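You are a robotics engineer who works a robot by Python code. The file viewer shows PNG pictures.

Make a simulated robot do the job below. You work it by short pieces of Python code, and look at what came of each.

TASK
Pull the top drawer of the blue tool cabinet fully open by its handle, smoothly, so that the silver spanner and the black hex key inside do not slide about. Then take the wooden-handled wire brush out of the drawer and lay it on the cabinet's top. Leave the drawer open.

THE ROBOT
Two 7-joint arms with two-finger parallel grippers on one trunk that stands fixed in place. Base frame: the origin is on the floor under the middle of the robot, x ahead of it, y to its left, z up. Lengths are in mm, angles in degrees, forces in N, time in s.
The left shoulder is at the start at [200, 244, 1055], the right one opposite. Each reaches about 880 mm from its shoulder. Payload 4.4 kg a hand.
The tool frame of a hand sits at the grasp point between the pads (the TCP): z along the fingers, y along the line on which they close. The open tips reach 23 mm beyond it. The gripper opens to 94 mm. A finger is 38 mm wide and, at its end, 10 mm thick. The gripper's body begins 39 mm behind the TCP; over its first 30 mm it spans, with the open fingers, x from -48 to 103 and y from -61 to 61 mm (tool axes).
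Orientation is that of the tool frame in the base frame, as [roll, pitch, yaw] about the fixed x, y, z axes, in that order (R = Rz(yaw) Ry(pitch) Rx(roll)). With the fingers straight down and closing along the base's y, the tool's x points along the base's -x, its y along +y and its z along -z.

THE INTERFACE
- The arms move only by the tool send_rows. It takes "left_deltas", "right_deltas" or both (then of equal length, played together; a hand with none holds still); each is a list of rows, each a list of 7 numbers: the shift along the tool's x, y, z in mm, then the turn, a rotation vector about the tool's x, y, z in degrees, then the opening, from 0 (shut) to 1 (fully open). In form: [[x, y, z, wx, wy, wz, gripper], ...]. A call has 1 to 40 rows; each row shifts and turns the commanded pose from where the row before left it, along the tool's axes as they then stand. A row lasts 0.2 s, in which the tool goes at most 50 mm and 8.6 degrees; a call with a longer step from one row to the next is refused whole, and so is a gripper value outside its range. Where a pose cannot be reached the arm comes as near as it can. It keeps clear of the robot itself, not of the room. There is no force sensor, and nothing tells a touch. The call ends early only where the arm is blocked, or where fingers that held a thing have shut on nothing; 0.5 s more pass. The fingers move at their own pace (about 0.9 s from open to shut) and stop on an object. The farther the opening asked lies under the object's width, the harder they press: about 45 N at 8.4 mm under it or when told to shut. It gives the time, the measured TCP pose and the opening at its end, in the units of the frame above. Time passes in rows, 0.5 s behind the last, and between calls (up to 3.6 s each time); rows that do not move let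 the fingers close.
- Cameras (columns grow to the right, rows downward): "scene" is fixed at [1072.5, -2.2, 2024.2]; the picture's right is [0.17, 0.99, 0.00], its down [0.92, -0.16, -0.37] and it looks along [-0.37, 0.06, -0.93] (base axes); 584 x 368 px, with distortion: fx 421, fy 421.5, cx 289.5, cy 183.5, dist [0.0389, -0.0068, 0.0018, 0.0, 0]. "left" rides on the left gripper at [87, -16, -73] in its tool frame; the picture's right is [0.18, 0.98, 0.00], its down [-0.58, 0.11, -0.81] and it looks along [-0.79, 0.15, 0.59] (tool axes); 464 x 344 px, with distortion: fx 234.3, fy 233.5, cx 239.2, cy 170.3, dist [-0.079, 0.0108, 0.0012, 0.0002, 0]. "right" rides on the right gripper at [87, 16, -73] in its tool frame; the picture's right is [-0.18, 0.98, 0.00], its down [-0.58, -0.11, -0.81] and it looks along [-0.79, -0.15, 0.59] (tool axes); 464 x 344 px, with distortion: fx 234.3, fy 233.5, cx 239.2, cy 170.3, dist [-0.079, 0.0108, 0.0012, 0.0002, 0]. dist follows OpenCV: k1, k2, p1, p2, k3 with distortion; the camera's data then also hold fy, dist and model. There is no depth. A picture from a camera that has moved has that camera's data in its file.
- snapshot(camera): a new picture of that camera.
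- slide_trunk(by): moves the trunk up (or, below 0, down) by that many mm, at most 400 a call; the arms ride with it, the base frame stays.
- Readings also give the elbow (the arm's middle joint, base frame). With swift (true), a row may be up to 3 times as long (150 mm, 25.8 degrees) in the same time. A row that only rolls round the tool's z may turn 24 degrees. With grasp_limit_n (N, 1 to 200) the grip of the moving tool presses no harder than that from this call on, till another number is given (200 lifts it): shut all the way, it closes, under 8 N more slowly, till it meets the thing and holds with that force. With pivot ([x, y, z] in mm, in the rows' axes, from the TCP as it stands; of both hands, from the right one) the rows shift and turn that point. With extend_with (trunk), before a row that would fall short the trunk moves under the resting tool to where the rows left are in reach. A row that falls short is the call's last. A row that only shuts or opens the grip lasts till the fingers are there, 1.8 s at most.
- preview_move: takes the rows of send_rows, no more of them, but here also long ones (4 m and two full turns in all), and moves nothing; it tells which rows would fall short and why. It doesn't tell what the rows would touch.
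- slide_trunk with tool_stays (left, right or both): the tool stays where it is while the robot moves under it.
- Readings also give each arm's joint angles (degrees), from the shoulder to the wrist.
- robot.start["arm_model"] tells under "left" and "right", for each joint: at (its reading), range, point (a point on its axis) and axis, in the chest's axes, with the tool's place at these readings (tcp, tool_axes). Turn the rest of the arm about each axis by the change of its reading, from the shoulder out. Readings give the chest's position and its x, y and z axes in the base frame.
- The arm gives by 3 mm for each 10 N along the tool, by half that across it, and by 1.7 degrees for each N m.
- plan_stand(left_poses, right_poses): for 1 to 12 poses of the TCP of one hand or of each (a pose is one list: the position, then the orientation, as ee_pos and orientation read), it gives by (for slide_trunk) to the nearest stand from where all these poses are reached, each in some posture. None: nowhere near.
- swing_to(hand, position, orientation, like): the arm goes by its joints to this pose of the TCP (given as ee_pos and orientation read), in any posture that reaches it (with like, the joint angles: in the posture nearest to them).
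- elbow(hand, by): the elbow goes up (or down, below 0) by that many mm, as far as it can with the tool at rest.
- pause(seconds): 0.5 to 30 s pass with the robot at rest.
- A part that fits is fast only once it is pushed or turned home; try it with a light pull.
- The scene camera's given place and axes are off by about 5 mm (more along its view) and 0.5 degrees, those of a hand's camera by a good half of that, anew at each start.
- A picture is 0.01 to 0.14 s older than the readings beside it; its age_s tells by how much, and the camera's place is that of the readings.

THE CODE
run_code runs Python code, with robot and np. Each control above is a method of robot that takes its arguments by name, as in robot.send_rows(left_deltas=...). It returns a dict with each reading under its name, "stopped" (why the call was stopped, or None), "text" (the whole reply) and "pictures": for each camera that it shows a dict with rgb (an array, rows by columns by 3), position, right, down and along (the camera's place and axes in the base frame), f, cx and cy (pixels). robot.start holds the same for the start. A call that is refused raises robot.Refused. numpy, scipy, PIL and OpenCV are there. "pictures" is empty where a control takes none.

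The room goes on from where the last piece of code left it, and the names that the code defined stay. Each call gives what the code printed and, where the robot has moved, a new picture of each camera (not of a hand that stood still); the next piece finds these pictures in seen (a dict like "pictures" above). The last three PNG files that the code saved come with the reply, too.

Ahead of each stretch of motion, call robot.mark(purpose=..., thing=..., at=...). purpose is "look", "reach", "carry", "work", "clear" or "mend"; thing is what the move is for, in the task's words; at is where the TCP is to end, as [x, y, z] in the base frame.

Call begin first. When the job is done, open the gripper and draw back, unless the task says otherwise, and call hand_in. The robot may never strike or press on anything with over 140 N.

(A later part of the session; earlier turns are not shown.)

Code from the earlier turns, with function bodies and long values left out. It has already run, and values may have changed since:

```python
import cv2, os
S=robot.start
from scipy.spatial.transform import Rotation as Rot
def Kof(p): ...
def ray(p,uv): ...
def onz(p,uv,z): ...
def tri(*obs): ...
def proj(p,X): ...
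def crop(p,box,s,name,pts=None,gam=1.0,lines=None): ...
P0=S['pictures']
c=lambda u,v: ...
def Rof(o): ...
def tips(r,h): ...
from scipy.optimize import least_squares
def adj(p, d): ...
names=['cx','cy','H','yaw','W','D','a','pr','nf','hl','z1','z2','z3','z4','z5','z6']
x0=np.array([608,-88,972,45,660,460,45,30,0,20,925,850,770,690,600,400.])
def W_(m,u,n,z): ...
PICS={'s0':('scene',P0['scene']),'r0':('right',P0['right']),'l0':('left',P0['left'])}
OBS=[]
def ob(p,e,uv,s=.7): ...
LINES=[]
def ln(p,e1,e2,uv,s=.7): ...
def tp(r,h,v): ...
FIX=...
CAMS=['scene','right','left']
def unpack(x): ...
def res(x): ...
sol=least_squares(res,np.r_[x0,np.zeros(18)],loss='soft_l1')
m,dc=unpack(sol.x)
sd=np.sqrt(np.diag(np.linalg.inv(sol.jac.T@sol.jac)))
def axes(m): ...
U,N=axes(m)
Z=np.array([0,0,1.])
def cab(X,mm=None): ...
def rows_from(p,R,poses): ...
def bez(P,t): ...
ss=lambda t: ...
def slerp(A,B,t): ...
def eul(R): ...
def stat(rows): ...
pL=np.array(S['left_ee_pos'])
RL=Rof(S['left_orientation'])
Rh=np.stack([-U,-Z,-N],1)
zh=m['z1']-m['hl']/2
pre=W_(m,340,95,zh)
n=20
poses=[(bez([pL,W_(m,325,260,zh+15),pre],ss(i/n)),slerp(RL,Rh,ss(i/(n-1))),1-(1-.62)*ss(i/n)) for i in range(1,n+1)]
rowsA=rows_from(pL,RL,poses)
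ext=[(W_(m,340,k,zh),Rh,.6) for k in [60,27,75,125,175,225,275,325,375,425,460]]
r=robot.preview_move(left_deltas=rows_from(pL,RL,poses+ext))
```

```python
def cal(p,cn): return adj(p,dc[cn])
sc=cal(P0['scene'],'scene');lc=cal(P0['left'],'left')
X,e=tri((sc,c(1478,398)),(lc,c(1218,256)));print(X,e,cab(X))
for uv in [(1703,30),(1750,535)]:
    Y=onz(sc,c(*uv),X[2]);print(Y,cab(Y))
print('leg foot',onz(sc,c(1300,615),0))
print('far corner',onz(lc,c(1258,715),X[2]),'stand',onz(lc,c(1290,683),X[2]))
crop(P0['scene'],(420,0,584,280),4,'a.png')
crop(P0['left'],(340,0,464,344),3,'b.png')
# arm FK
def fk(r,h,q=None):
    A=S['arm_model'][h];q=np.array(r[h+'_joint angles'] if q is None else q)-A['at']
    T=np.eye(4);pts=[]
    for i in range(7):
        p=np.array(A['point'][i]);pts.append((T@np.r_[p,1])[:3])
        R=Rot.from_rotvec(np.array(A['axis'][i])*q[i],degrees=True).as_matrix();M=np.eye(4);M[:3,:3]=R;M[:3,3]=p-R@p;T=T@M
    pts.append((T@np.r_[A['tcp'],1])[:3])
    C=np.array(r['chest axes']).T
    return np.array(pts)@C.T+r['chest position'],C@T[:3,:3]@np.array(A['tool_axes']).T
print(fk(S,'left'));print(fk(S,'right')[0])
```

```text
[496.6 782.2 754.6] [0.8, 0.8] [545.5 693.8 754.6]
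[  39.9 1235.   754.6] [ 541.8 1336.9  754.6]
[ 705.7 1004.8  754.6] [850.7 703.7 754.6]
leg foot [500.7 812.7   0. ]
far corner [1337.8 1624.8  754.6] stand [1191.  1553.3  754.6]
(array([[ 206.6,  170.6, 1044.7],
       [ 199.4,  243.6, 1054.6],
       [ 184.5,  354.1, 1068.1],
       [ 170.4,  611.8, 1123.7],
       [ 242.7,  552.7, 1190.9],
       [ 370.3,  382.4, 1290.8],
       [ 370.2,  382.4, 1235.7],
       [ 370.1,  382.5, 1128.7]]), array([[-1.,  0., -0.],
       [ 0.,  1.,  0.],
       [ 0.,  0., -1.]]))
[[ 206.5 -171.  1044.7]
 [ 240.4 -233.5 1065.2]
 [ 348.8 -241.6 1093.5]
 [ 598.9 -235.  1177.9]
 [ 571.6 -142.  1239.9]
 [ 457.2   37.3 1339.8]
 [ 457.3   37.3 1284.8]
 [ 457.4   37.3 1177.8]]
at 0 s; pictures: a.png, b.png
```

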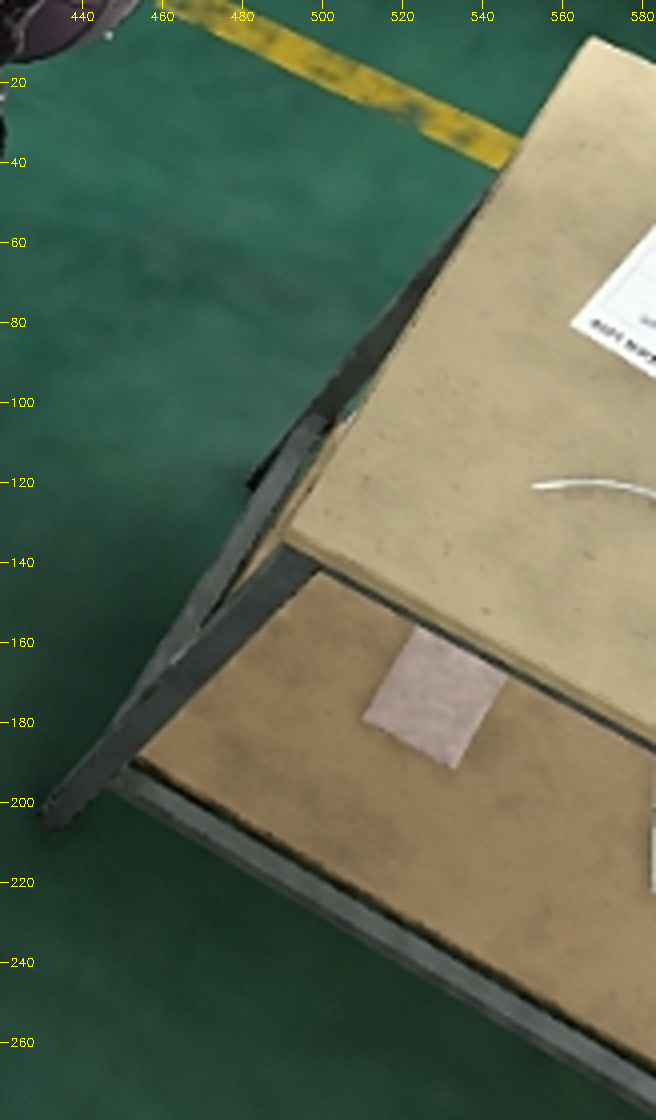

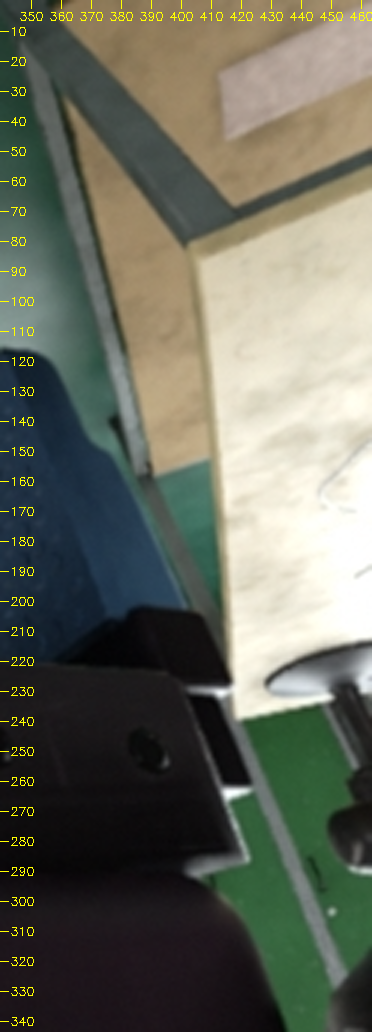

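```python
robot.mark(purpose='reach',thing='handle of the top drawer',at=W_(m,340,27,zh).tolist())
r1=robot.send_rows(left_deltas=rowsA);print(r1['text'])
cmdL=(pre.copy(),Rh.copy())
print(cab(r1['left_ee_pos']))
```

```text
clock: 8.8
left_ee_pos: [775.5, 212.1, 923.6]
left_orientation: [-89.8, 0.1, -135.1]
left_gripper_width: 59.9
left_joint angles: [-67.4, 121.7, 102.8, 115.0, 105.6, 17.9, 71.7]
left_elbow: [427.7, 563.7, 1026.7]
right_ee_pos: [457.4, 36.1, 1177.6]
right_orientation: [180.0, 0.1, 179.9]
right_gripper_width: 93.9
right_joint angles: [163.4, 37.8, -47.3, 109.8, -49.6, 113.6, -56.7]
right_elbow: [606.7, -232.5, 1183.8]
left joints allow a turn about the tool's z of: [250.0, -100.0]
trunk travel left (down, up): [-7.0, 382.0]
chest position: [226.2, -1.5, 999.2]
chest axes: [[0.6524, 0.0, -0.7579], [0.0, 1.0, 0.0], [0.7579, 0.0, 0.6524]]
[340.4  93.2 923.6]
at 9 s; pictures: scene, left
```

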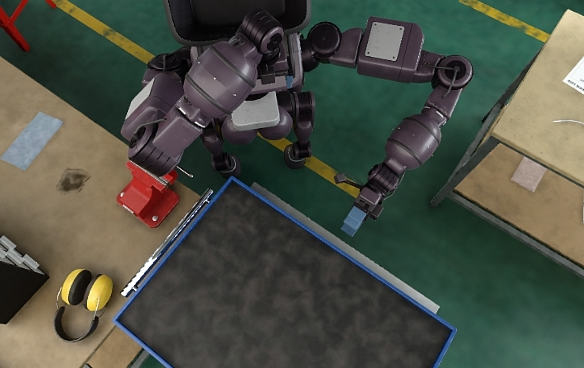

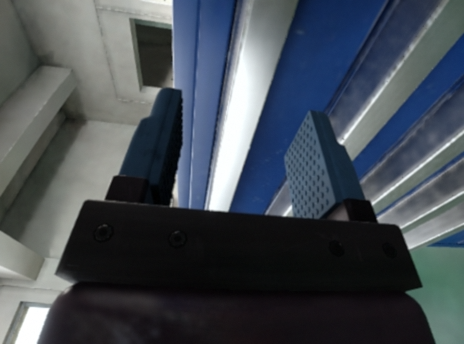

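```python
P1=dict(seen)
def mlines(m,off=0):
    E=lambda e:W_(m,*eval(e,{},dict(m,o=off)))
    return [(E(a),E(b)) for a,b in [('280,0,H','W,0,H'),('280,pr+o,z1','W-a,pr+o,z1'),('280,pr+o,z1-hl','W-a,pr+o,z1-hl'),('280,nf+o,z1','W-a,nf+o,z1'),('280,pr,z2','W-a,pr,z2'),('280,nf,z2','W-a,nf,z2'),('280,pr,z2-hl','W-a,pr,z2-hl'),('280,pr,z3','W-a,pr,z3')]]
crop(cal(P1['left'],'left'),(140,0,464,230),4,'a.png',lines=mlines(m))
crop(P1['left'],(160,0,320,220),6,'b.png',gam=.8)
crop(P1['scene'],(310,160,410,270),10,'c.png',pts=proj(cal(P1['scene'],'scene'),tips(r1,'left')))
print({k:v for k,v in P1['left'].items() if k!='rgb'})
```

```text
{'position': array([662.6, 203.5, 938.7]), 'right': array([-0.1, -0.1, -1. ]), 'down': array([-0.2,  1. , -0.1]), 'along': array([ 1. ,  0.1, -0.1]), 'f': 234.3, 'cx': 239.2, 'cy': 170.3, 'fy': 233.5, 'dist': array([-0.1,  0. ,  0. ,  0. ,  0. ]), 'model': 'radial', 'age_s': 0.11}
at 9 s; pictures: a.png, b.png, c.png
```

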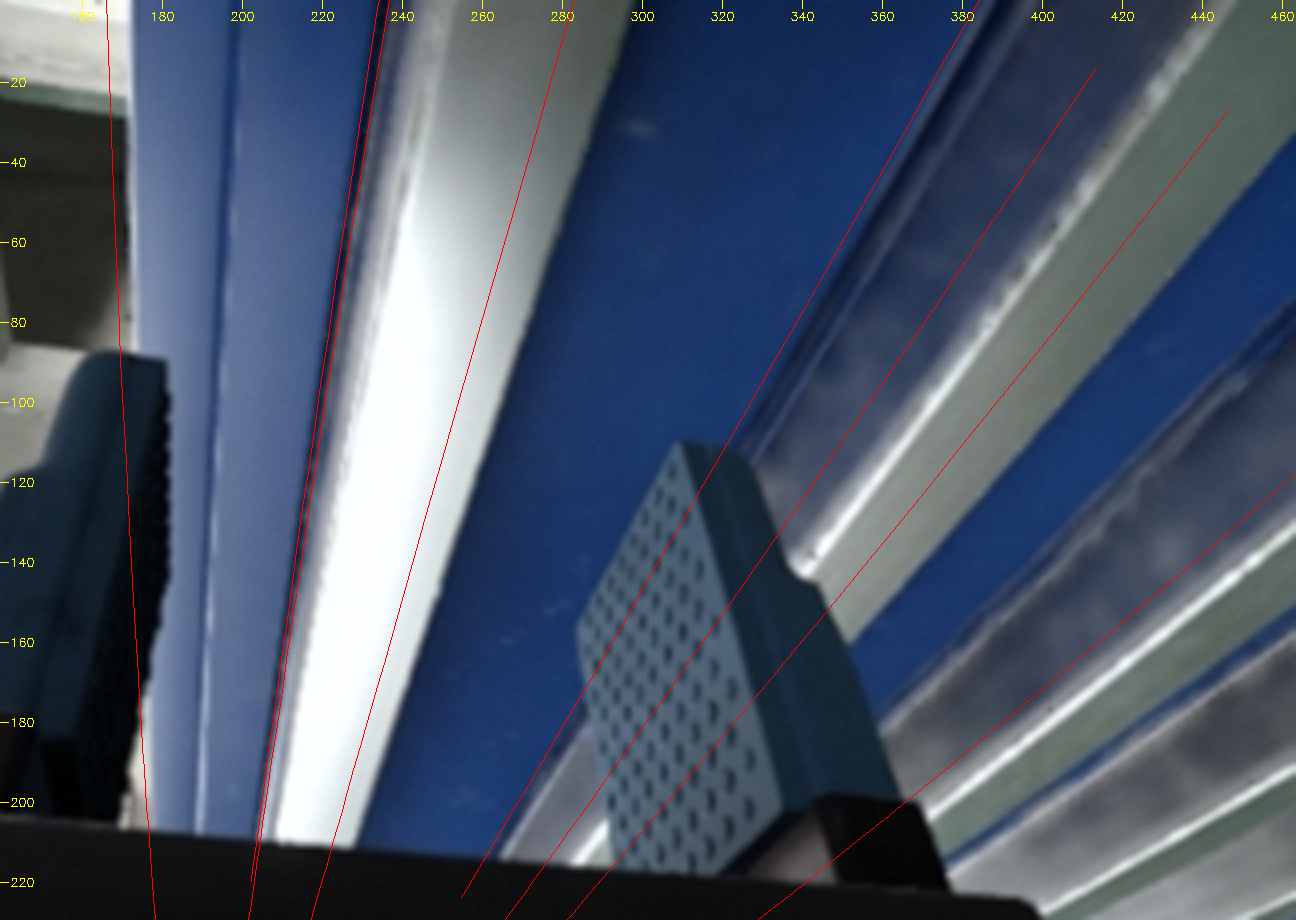

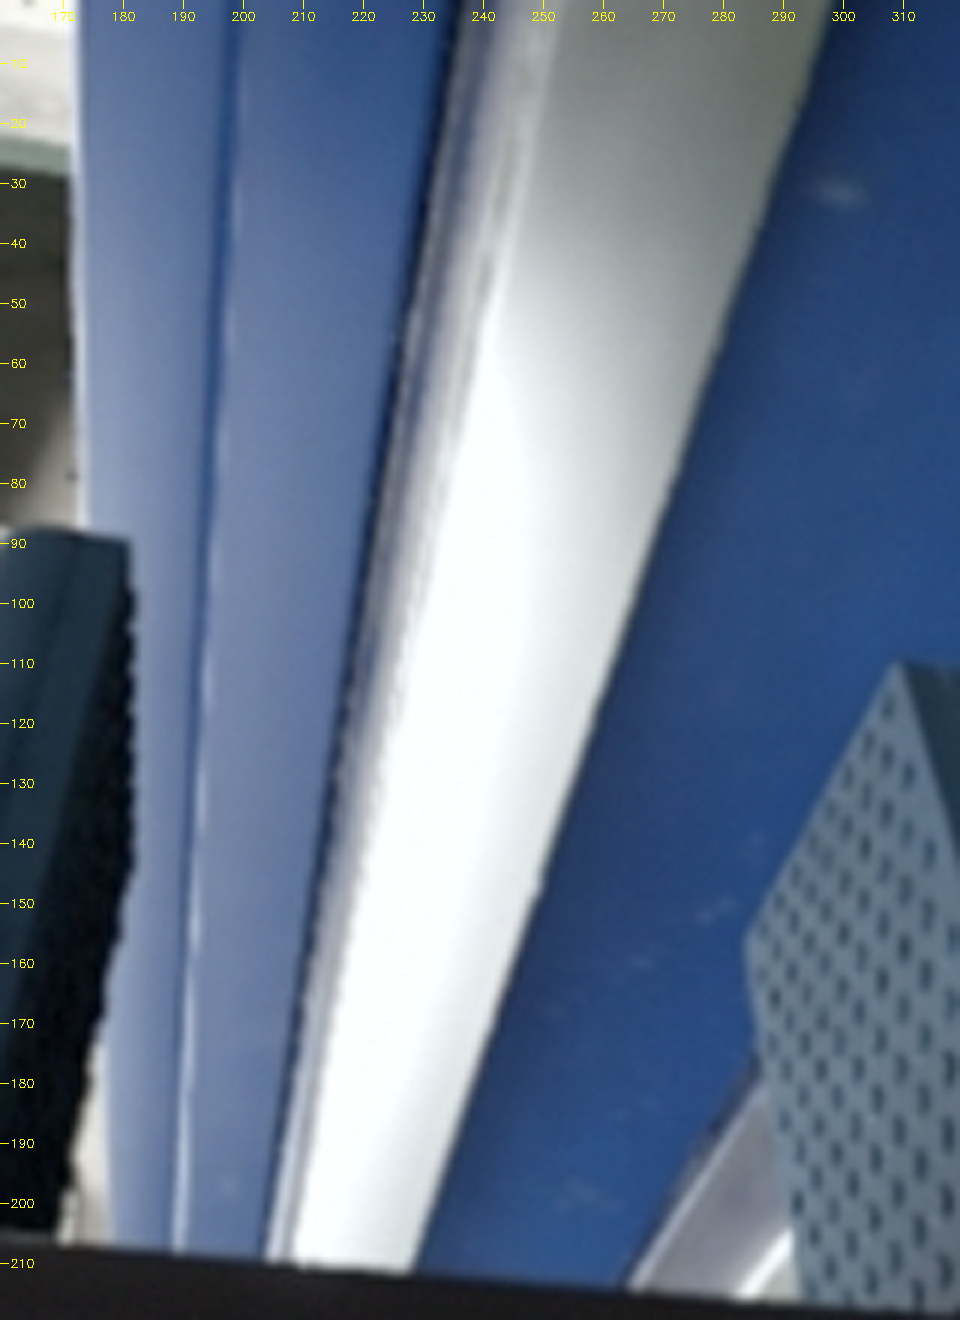

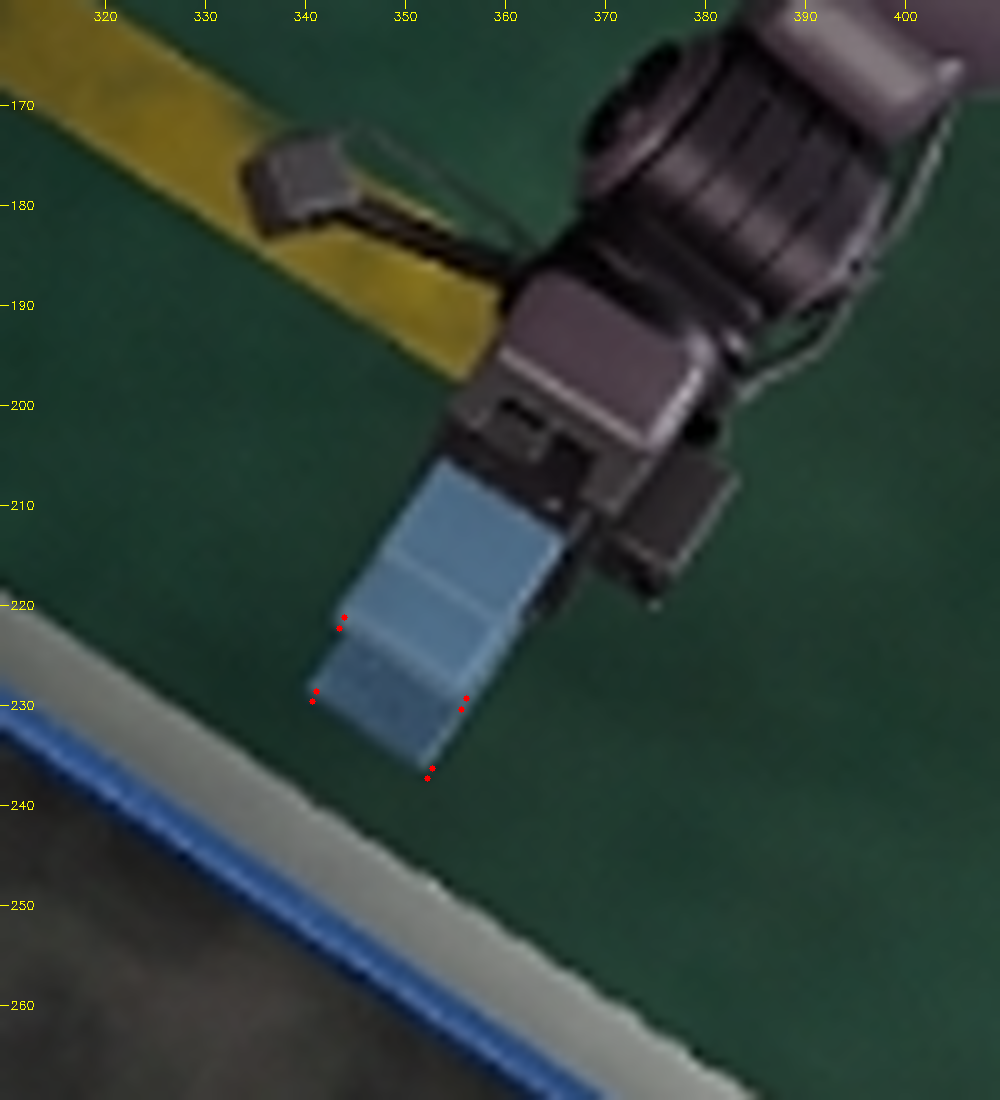

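```python
PICS['l1']=('left',P1['left']);PICS['s1']=('scene',P1['scene'])
for uv in [(172.3,10),(174.2,80),(178.3,200)]: ln('l1','0,0,H','W,0,H',uv,1)
for uv in [(298,0),(265,100),(228.3,211)]: ln('l1','a,pr,z1-hl','W-a,pr,z1-hl',uv,1)
for uv in [(248.5,10),(229,100),(208.3,208)]: ln('l1','a,pr,z1','W-a,pr,z1',uv,2)
k=lambda X,Y:(140+X/4-.5,Y/4-.5)
for uv in [k(1215,20),k(940,390),k(590,845)]: ln('l1','a,pr,z2','W-a,pr,z2',uv,1.5)
for uv in [k(1290,140),k(855,638)]: ln('l1','a,pr,z2-hl','W-a,pr,z2-hl',uv,1.5)
for uv in [k(1030,0),k(757,460),k(500,855)]: ln('l1','a,nf,z2','W-a,nf,z2',uv,1.5)
for uv in [k(1290,527),k(935,810)]: ln('l1','a,pr,z3','W-a,pr,z3',uv,1.5)
w=r1['left_gripper_width']/2
FIX+=[('s1',tp(r1,'left',[19,w,23]),(340.3,228.5),.7),('s1',tp(r1,'left',[-19,w,23]),(352.3,236.3),.7)]
lc1=cal(P1['left'],'left')
for v,uv in [([19,w,23],(309,109.5)),([-19,w,23],(283.5,156)),([19,-w,23],(181,89.5))]:
    print(proj(lc1,tp(r1,'left',v)),proj(P1['left'],tp(r1,'left',v)),uv);FIX.append(('l1',tp(r1,'left',v),uv,2))
for v,uv in [([19,47,23],c(1023,349)),([-19,47,23],c(933,482)),([19,-47,23],c(432,256))]:
    print(proj(lc,tp(S,'left',v)),proj(P0['left'],tp(S,'left',v)),uv)
for rr,PP in [(S,P0),(r1,P1)]:
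    print(Rof(rr['left_orientation']).T@(PP['left']['position']-rr['left_ee_pos']))
sol=least_squares(res,sol.x,loss='soft_l1')
m1,dc1=unpack(sol.x);sd=np.sqrt(np.diag(np.linalg.inv(sol.jac.T@sol.jac)))
for k_,s in zip(names,sd):print(k_,round(m1[k_],2),'+-',round(s,2))
print(dc1);print(res(sol.x));print(cab(r1['left_ee_pos'],m1),cab(pre,m1))
```

```text
[[302.  103.3]] [[302.7 103.7]] (309, 109.5)
[[278.6 151.6]] [[279.2 151.8]] (283.5, 156)
[[181.6  84.2]] [[182.2  84.9]] (181, 89.5)
[[338.1 109.1]] [[338.8 109.4]] (340.6666666666667, 116.0)
[[308.  155.5]] [[308.6 155.7]] (310.6666666666667, 160.33333333333334)
[[148.2  78.2]] [[148.9  78.9]] (143.66666666666666, 85.0)
[ 84.8 -17.3 -72.2]
[ 86.  -15.5 -73.5]
cx 599.97 +- 1.71
cy -93.25 +- 1.73
H 970.84 +- 1.0
yaw 44.99 +- 0.18
W 680.87 +- 2.74
D 460.02 +- 2.85
a 48.89 +- 1.06
pr 32.98 +- 1.26
nf -2.59 +- 1.52
hl 22.87 +- 0.73
z1 928.73 +- 1.07
z2 835.66 +- 1.47
z3 742.26 +- 2.02
z4 649.44 +- 2.51
z5 557.3 +- 2.99
z6 353.35 +- 4.29
{'scene': array([-1.8, -0.3, -6.6,  0.2, -0.4,  0.1]), 'right': array([ 3.2, -3.3,  1.4,  0.1,  0.1,  0. ]), 'left': array([-1.6, -2.9,  2.9,  0.1,  0.2, -0.1])}
[-0.6  0.4  0.  -0.1 -0.1 -0.1 -0.1  0.4 -0.7 -0.1  0.4 -0.6  0.6 -0.
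 -0.3 -1.1 -0.3  0.5  0.4 -0.4 -0.5 -0.8  0.3  0.3  0.4  1.2 -0.4  0.2
  0.6  0.3 -0.1  0.3  0.4  0.4 -0.6 -0.3 -0.7 -0.2 -0.1 -0.7  0.4  0.8
  0.1 -0.7  0.7  0.4  0.1  0.1 -0.4 -0.3  0.8  0.3 -0.1 -0.5 -0.9  0.1
  0.4  0.1 -0.3 -0.1 -0.5 -0.8  0.2 -0.5 -0.3  0.   0.2  0.7  0.3  0.9
 -0.4 -1.2  0.8  0.2  0.5 -0.1 -0.2 -0.6 -0.2  0.3  0.1  0.2  0.5 -0.2
  0.3 -0.4 -0.1 -0.2  0.6  0.1  0.   0.  -1.1 -0.5 -0.9  0.4  1.2 -0.2
  0.1 -0.4 -1.   0.9 -0.4 -0.9  0.5 -0.6 -0.2  0.   0.3 -0.2  0.   0.
 -0.1 -0.2 -0.6  0.3  0.5 -0.8 -0.4  0.2 -0.5 -0.1  0.6 -0.   1.2  0.3
  0.3 -0.4 -0.1 -0.9  0.6 -1.   0.2  1.6 -1.7  0.5  0.2  0.4  0.  -0.8
 -1.5  1.   0.6  0.9 -0.3]
[340.   91.9 923.6] [339.7  93.7 921.5]
at 9 s; pictures: none, as the robot has not moved
```

```python
m,dc=m1,dc1;U,N=axes(m)
Rh=np.stack([-U,-Z,-N],1)
print(cab(fk(r1,'left')[0][-1]),eul(fk(r1,'left')[1]))
p0=W_(m,340,92.3,922.5);R0=Rof([-89.9,0,-135.1])
g0=W_(m,340,27,917.3)
n=7
poses=[(bez([p0,W_(m,340,65,917.3),g0],ss(i/n)),slerp(R0,Rh,i/n),.62) for i in range(1,n+1)]
ext=[(W_(m,340,k_,917.3),Rh,.6) for k_ in [75,125,175,225,275,325,375,425,460]]
t=robot.preview_move(left_deltas=rows_from(p0,R0,poses+ext))['text'];print(t)
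if t.startswith('every row'):
    robot.mark(purpose='reach',thing='handle of the top drawer',at=g0.tolist())
    r2=robot.send_rows(left_deltas=rows_from(p0,R0,poses)+[[0,0,0,0,0,0,0]]);print(r2['text']);print(cab(r2['left_ee_pos']))
```

```text
[338.2  92.3 922.2] [ -90.     0.1 -135.2]
every row is in reach
clock: 11.6
left_ee_pos: [819.9, 165.4, 916.3]
left_orientation: [-89.8, 0.0, -135.1]
left_gripper_width: 23.9
left_joint angles: [-49.1, 131.7, 83.9, 106.8, 112.8, 21.7, 69.3]
left_elbow: [484.1, 523.6, 1032.8]
right_ee_pos: [457.7, 36.2, 1177.4]
right_orientation: [180.0, 0.1, 179.9]
right_gripper_width: 93.9
right_joint angles: [162.8, 37.9, -47.5, 110.0, -49.8, 113.4, -56.8]
right_elbow: [604.4, -234.7, 1184.9]
left joints allow a turn about the tool's z of: [260.0, -110.0]
trunk travel left (down, up): [-7.0, 382.0]
chest position: [226.6, -0.6, 1000.5]
chest axes: [[0.6569, 0.0, -0.754], [0.0, 1.0, 0.0], [0.754, 0.0, 0.6569]]
[338.4  27.5 916.3]
at 12 s; pictures: scene, left
```

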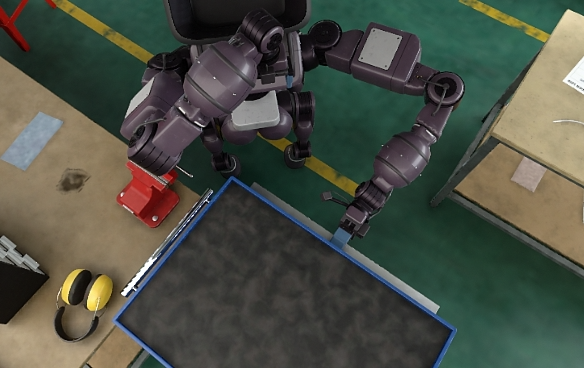

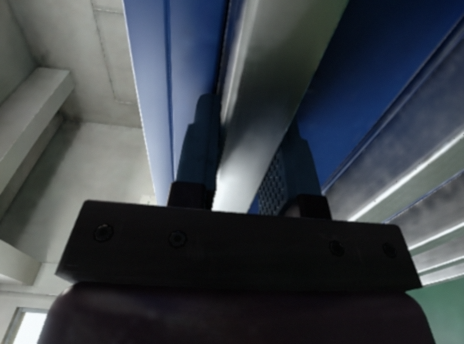

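```python
P2=dict(seen)
crop(cal(P2['left'],'left'),(110,0,400,230),4,'a.png',gam=.55,lines=mlines(m)[:4])
crop(P2['scene'],(300,180,400,280),9,'b.png')
print(cab(fk(r2,'left')[0][-1]))
```

```text
[338.2  27.2 915.1]
at 12 s; pictures: a.png, b.png
```

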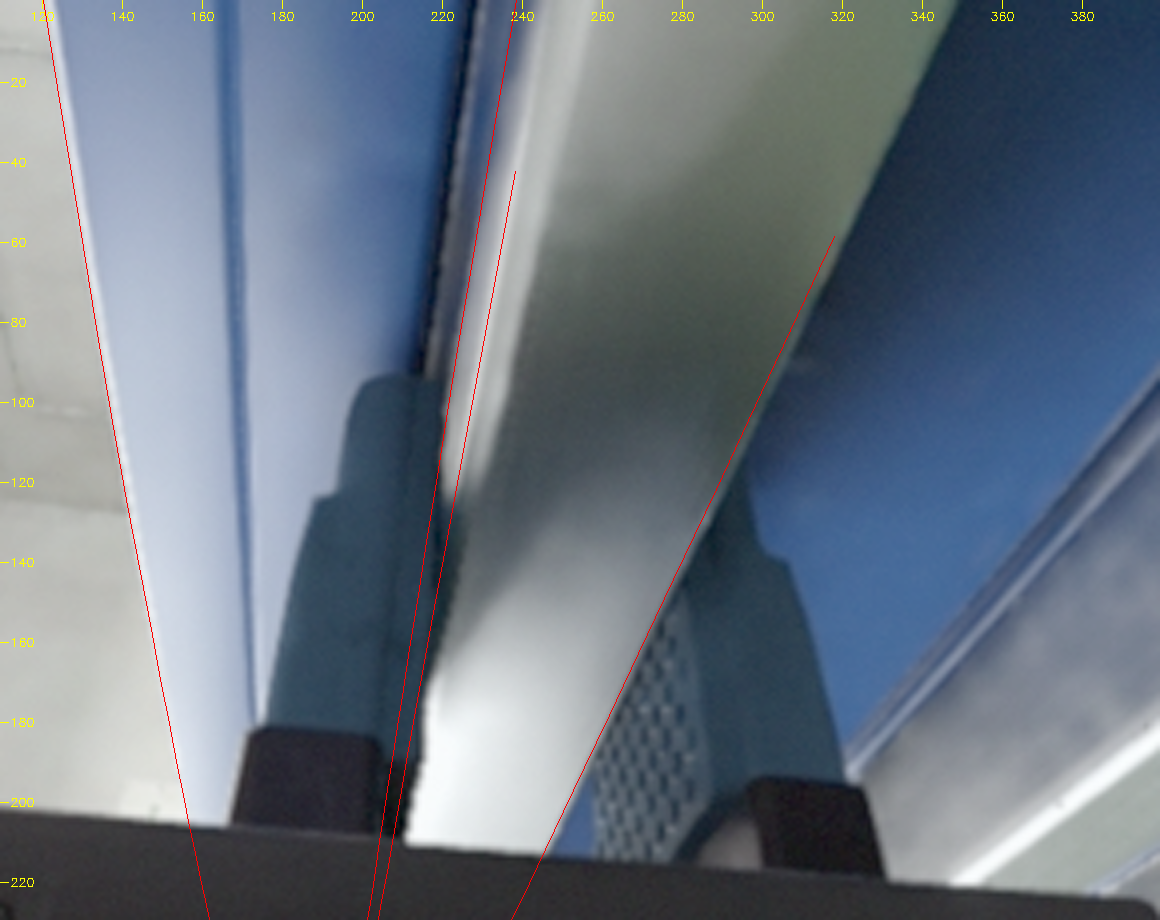

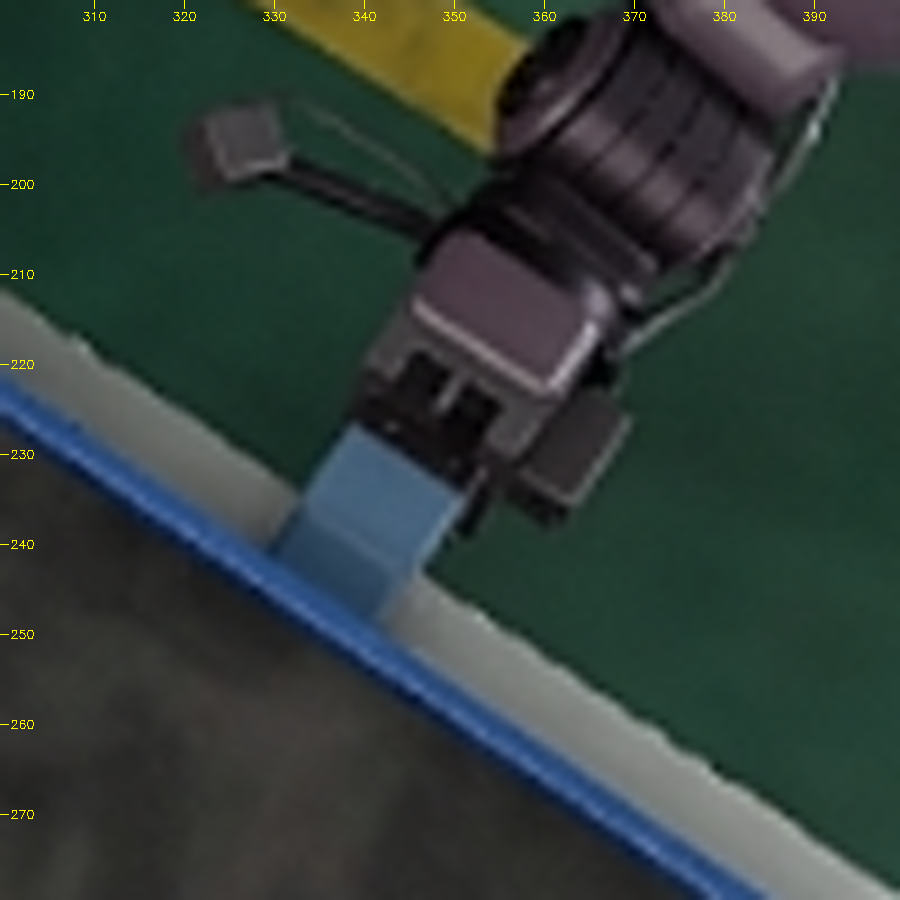

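```python
v=np.array([.5,1,1.5,2,2.5,3,3.5,4.5,5.5,7,8.5,10,11,12,12.5,13,13,13,13,13,13,13,12.5,12,11,9.5,7.5,5.5,3.5,1.5]);v*=240/v.sum()
robot.mark(purpose='work',thing='top drawer, pulled by its handle',at=W_(m,339,267,916).tolist())
r3=robot.send_rows(left_deltas=[[0,0,-float(a),0,0,0,0] for a in v]);print(r3['text'])
pulled=240
print(cab(r3['left_ee_pos']),cab(fk(r3,'left')[0][-1]))
P3=dict(seen)
crop(P3['scene'],(220,90,520,350),4,'a.png',gam=.8)
```

```text
clock: 18.0
left_ee_pos: [652.7, 332.8, 915.9]
left_orientation: [-89.7, 0.0, -135.6]
left_gripper_width: 23.9
left_joint angles: [-47.3, 95.4, 72.2, 127.5, 67.2, 27.6, 106.8]
left_elbow: [273.6, 610.1, 1066.2]
right_ee_pos: [457.8, 35.8, 1177.3]
right_orientation: [180.0, 0.1, 179.9]
right_gripper_width: 93.9
right_joint angles: [163.5, 37.7, -47.3, 109.7, -49.5, 113.7, -56.6]
right_elbow: [604.5, -234.1, 1180.7]
left joints allow a turn about the tool's z of: [360.0, -70.0]
trunk travel left (down, up): [-7.0, 382.0]
chest position: [226.7, -1.6, 998.0]
chest axes: [[0.651, 0.0003, -0.7591], [0.0, 1.0, 0.0004], [0.7591, -0.0002, 0.651]]
[338.5 264.1 915.9] [336.  264.2 915.7]
at 18 s; pictures: scene, left, a.png
```

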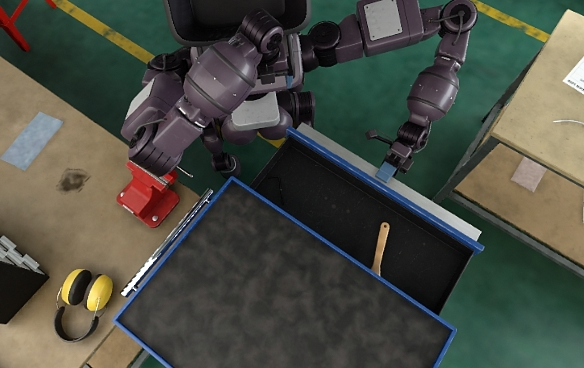

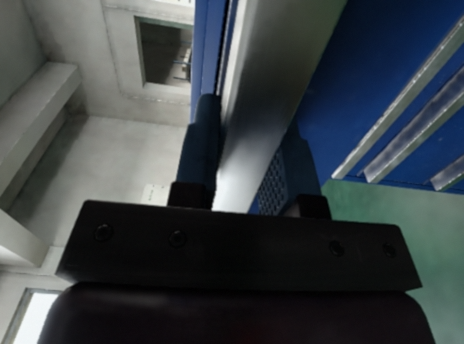

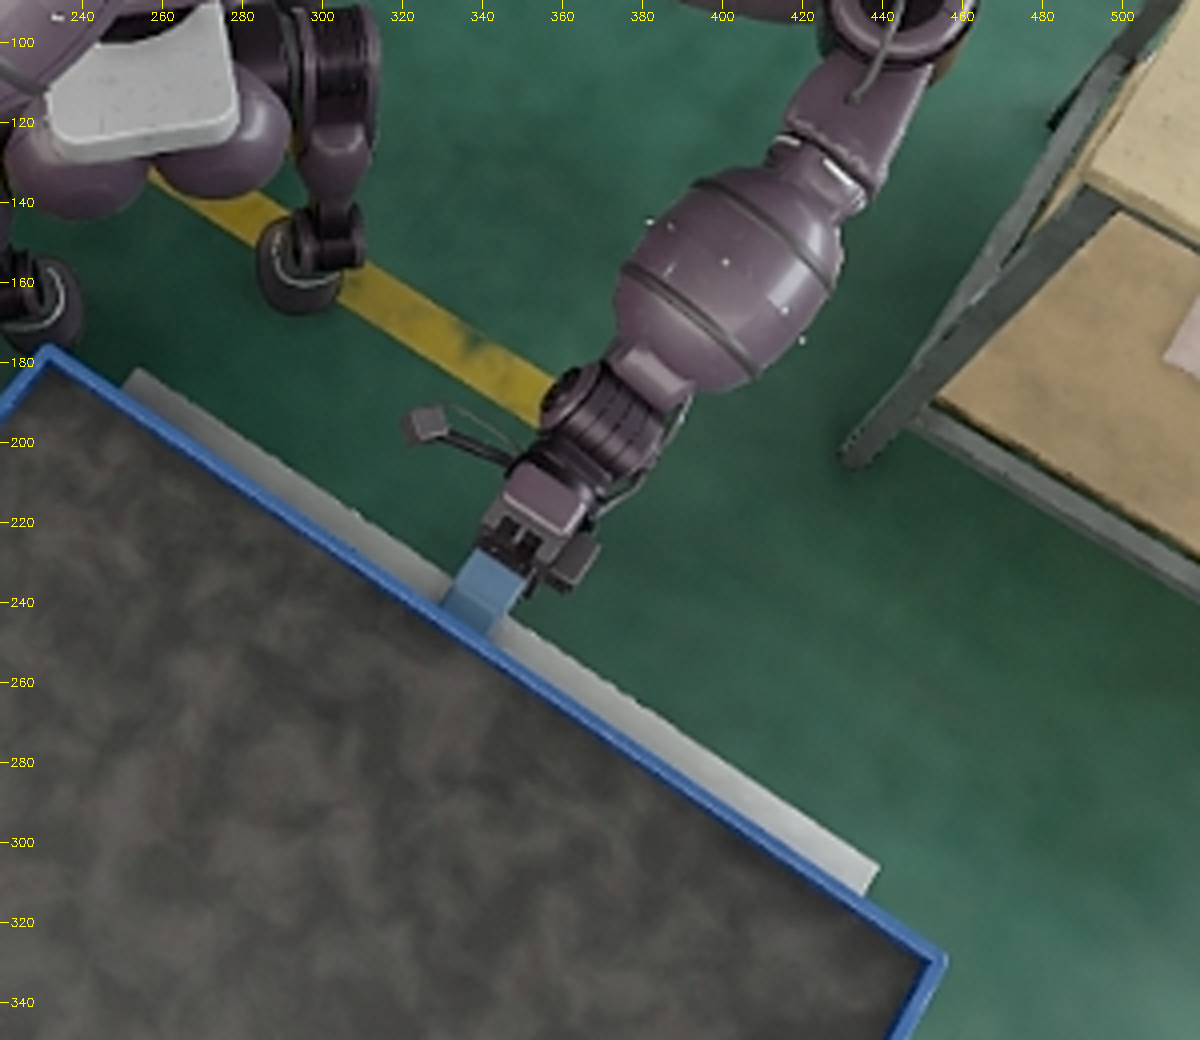

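```python
P3=dict(seen)
crop(P3['scene'],(220,100,500,340),5,'a.png',gam=.55)
crop(P3['left'],(150,0,464,230),4,'b.png',gam=.55)
def shift(a,b,box):
    x0,y0,x1,y1=box
    f=lambda p:cv2.GaussianBlur((p['rgb'][y0:y1,x0:x1,2].astype(np.float32)-p['rgb'][y0:y1,x0:x1,1]).clip(10,None),(0,0),.8)
    Wm=np.eye(2,3,dtype=np.float32);_,Wm=cv2.findTransformECC(f(a),f(b),Wm,cv2.MOTION_TRANSLATION);return Wm[:,2].round(2).tolist()
def cabshift(p): return [shift(P0['scene'],p,b) for b in[(218,168,246,195),(444,320,465,345),(105,305,135,335)]]
print(cabshift(P3['scene']))
```

```text
[[-0.0, -0.019999999552965164], [0.0, -0.029999999329447746], [-0.0, 0.029999999329447746]]
at 18 s; pictures: a.png, b.png
```

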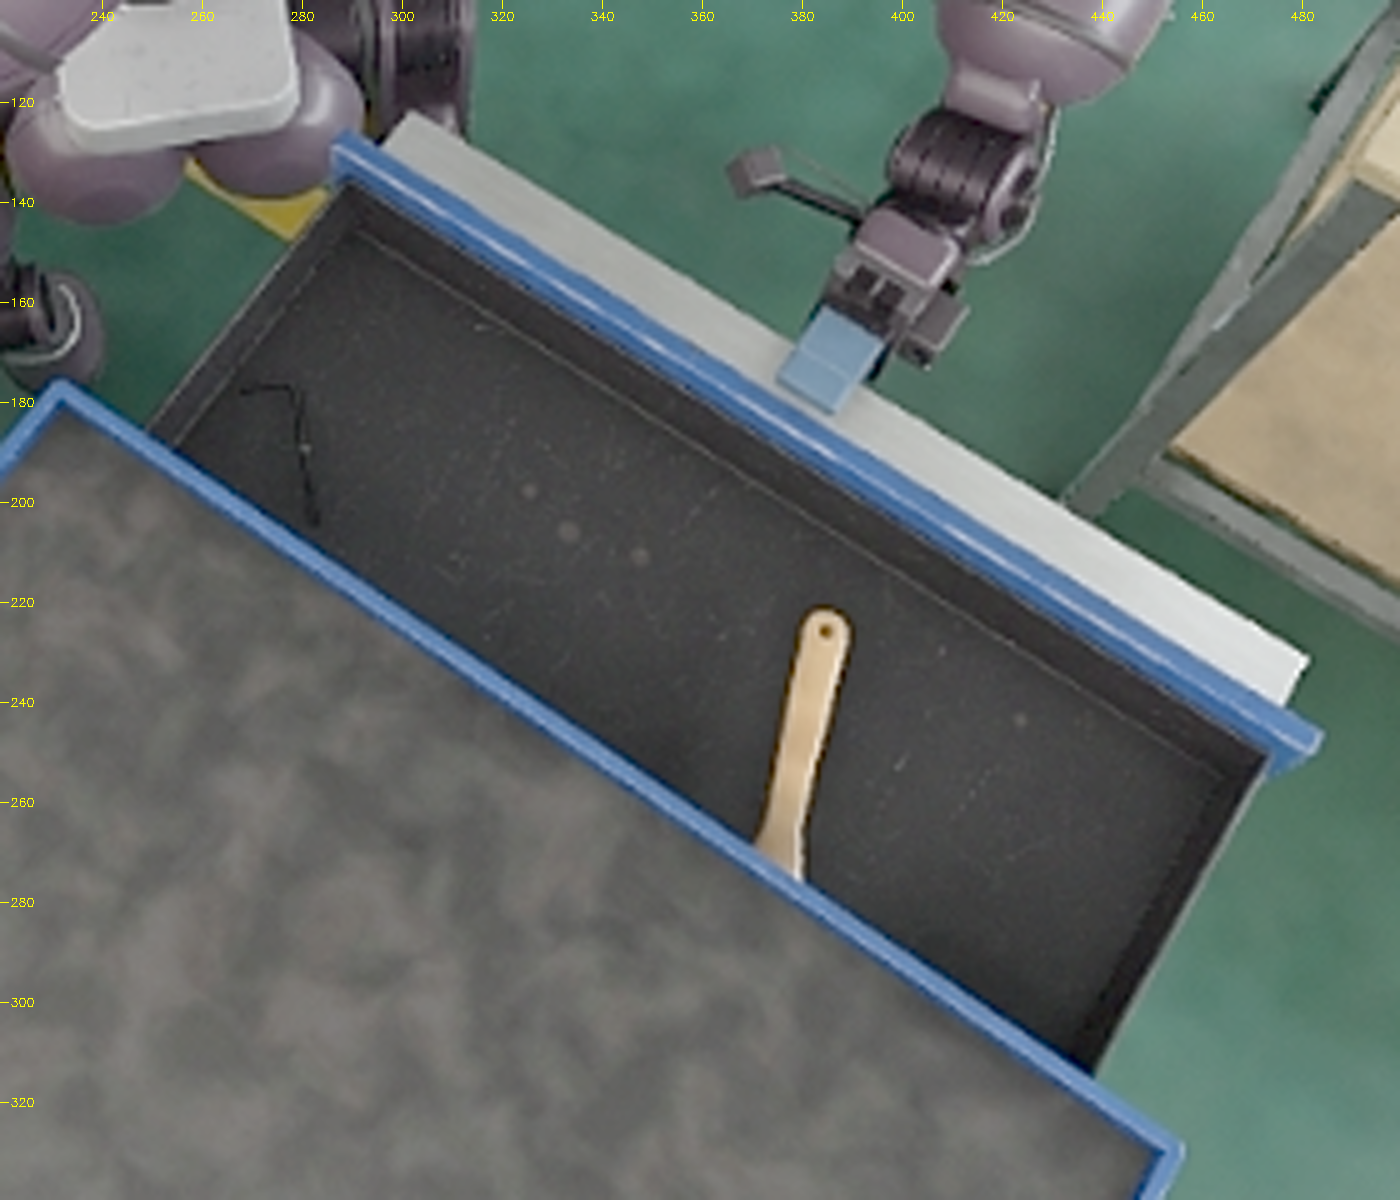

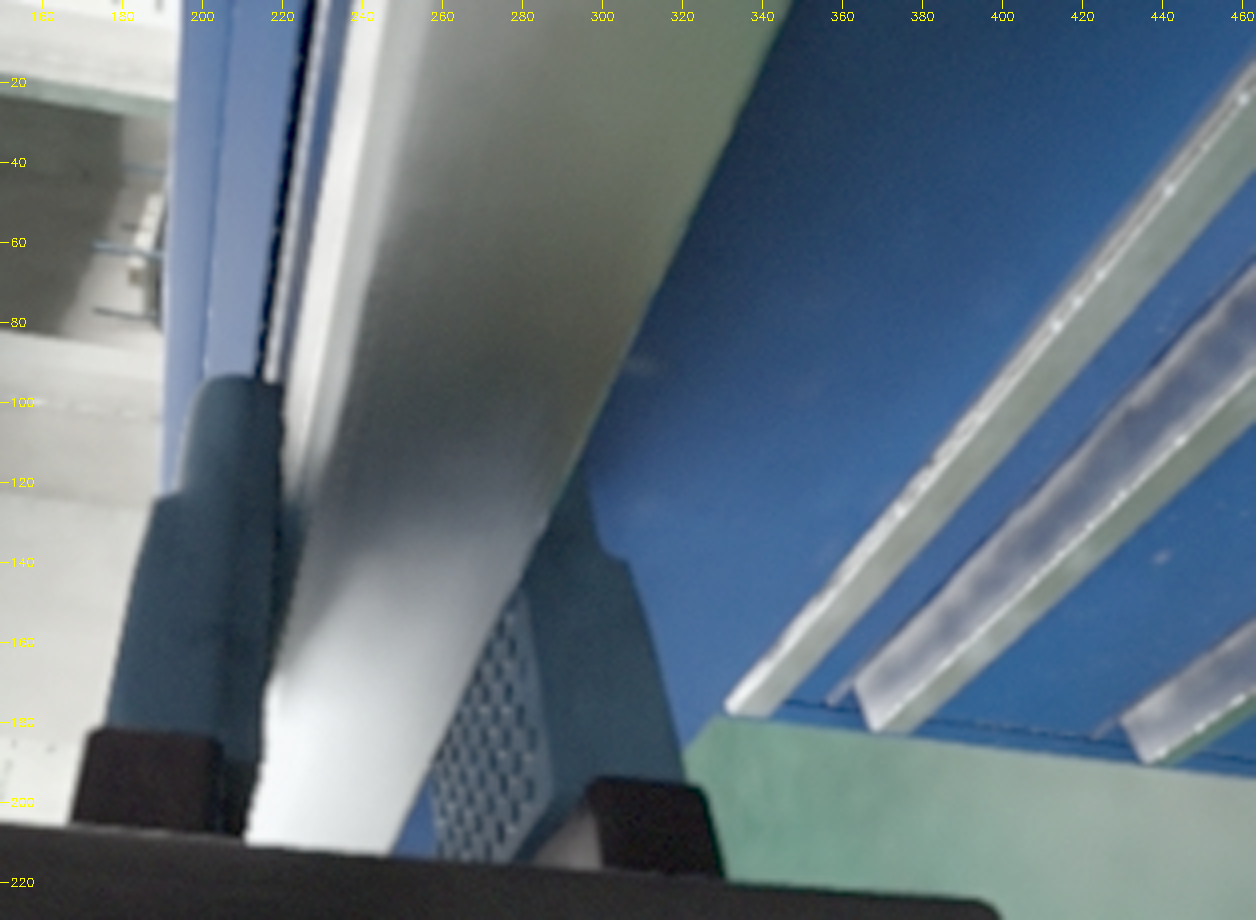

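```python
def nread(r): return (cab(r['left_ee_pos'])[1]+cab(fk(r,'left')[0][-1])[1])/2
n0=nread(r2)
def pull(v):
    global pulled,rl
    rl=robot.send_rows(left_deltas=[[0,0,-float(a),0,0,0,0] for a in v]);pulled+=sum(v)
    lag=pulled-(nread(rl)-n0)
    print(round(pulled,1),'out',round(nread(rl)-n0,1),'lag',round(lag,1),cab(rl['left_ee_pos']),rl['left_orientation'],rl['left_gripper_width'],rl['stopped'],rl['clock']);return lag
robot.mark(purpose='work',thing='top drawer, pulled by its handle',at=W_(m,339,400,916).tolist())
lag=pull([1.5,3.5,6,8.5,10,10,9,7,5,3,1.5])
while lag<5.5 and pulled<345 and not rl['stopped']:
    lag=pull([2.5,4.5,4.5,2.5])
    s_=cabshift(robot.snapshot(camera='scene')['pictures']['scene']);print(np.array(s_).ravel())
    if np.abs(s_).max()>.5:break
```

```text
305.0 out 302.5 lag 2.5 [338.3 329.6 916.1] [-89.7, 0.0, -135.6] 23.9 None 20.7
319.0 out 317.3 lag 1.7 [339.2 345.4 916.6] [-89.7, 0.0, -135.7] 23.9 None 21.9
[ 0.   0.   0.  -0.1 -0.   0. ]
333.0 out 331.1 lag 1.9 [337.4 358.2 915.6] [-89.8, 0.0, -135.6] 23.9 None 23.1
[ 0. -0.  0. -0. -0.  0.]
347.0 out 345.8 lag 1.2 [338.  373.3 915.9] [-89.8, 0.0, -135.6] 23.8 None 24.2
[-0.   0.   0.  -0.1 -0.  -0. ]
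at 24 s; pictures: scene, left
```

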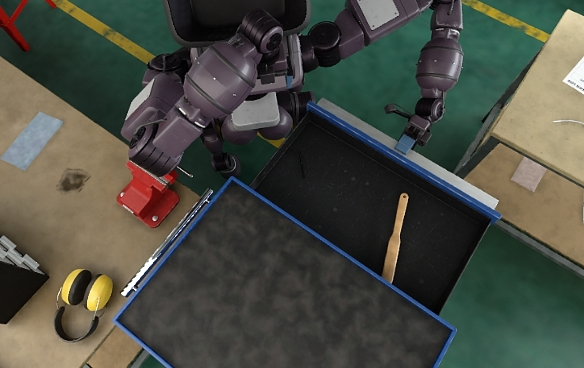

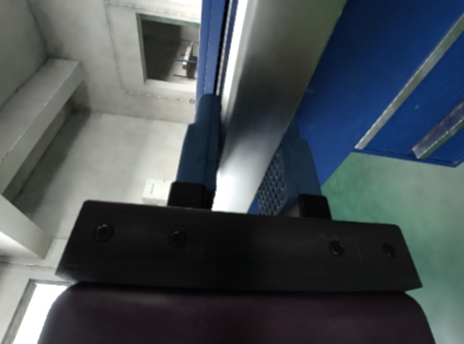

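```python
P4=dict(seen)
robot.mark(purpose='work',thing='top drawer, pulled by its handle',at=W_(m,339,430,916).tolist())
while lag<5 and pulled<425 and not rl['stopped']:
    lag=pull([2.5,5,5,2.5])
    s_=cabshift(robot.snapshot(camera='scene')['pictures']['scene']);print(np.array(s_).ravel())
    if np.abs(s_).max()>.5:break
print(rl['text'])
```

```text
362.0 out 361.2 lag 0.8 [336.8 388.3 916.3] [-89.7, 0.0, -135.6] 23.8 None 25.4
[ 0. -0.  0. -0.  0.  0.]
377.0 out 374.4 lag 2.6 [338.4 401.4 914.5] [-89.8, 0.0, -135.6] 23.8 None 26.5
[ 0.  0.  0. -0. -0.  0.]
392.0 out 375.9 lag 16.1 [337.9 403.5 916.3] [-89.8, 0.0, -135.6] 23.8 None 27.5
[-0.   0.   0.  -0.1 -0.   0. ]
clock: 27.5
left_ee_pos: [553.7, 431.0, 916.3]
left_orientation: [-89.8, 0.0, -135.6]
left_gripper_width: 23.8
left_joint angles: [-48.3, 74.4, 67.1, 127.5, 35.5, 40.7, 133.6]
left_elbow: [134.9, 597.7, 1079.0]
right_ee_pos: [461.3, 36.6, 1177.9]
right_orientation: [179.9, 0.0, 179.9]
right_gripper_width: 93.9
right_joint angles: [163.6, 37.7, -47.3, 109.6, -49.5, 113.8, -56.6]
right_elbow: [604.5, -234.1, 1180.7]
left joints allow a turn about the tool's z of: [360.0, -50.0]
trunk travel left (down, up): [-7.0, 382.0]
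chest position: [229.8, -2.1, 997.9]
chest axes: [[0.6479, 0.0011, -0.7617], [0.0001, 1.0, 0.0016], [0.7617, -0.0012, 0.6479]]
at 28 s; pictures: scene, left
```

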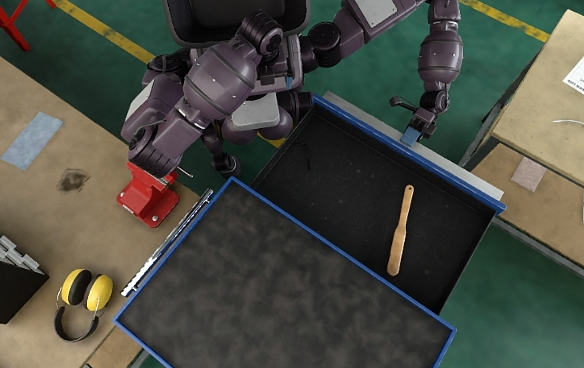

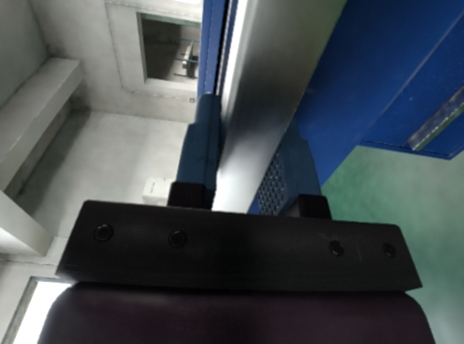

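```python
P5=dict(seen);r5=rl
ims=[robot.snapshot(camera='scene')['pictures']['scene'] for _ in range(3)]
s5=dict(ims[0]);s5['rgb']=np.mean([i['rgb'] for i in ims],0)
crop(s5,(235,70,515,330),5,'a.png',gam=.5)
rr=robot.snapshot(camera='right');P5['right']=rr['pictures']['right'];print(rr['text'])
crop(P5['right'],(0,0,464,344),3,'b.png',gam=.55)
crop(s5,(365,175,435,285),11,'c.png',gam=.7)
```

```text
taken
at 28 s; pictures: a.png, b.png, c.png
```

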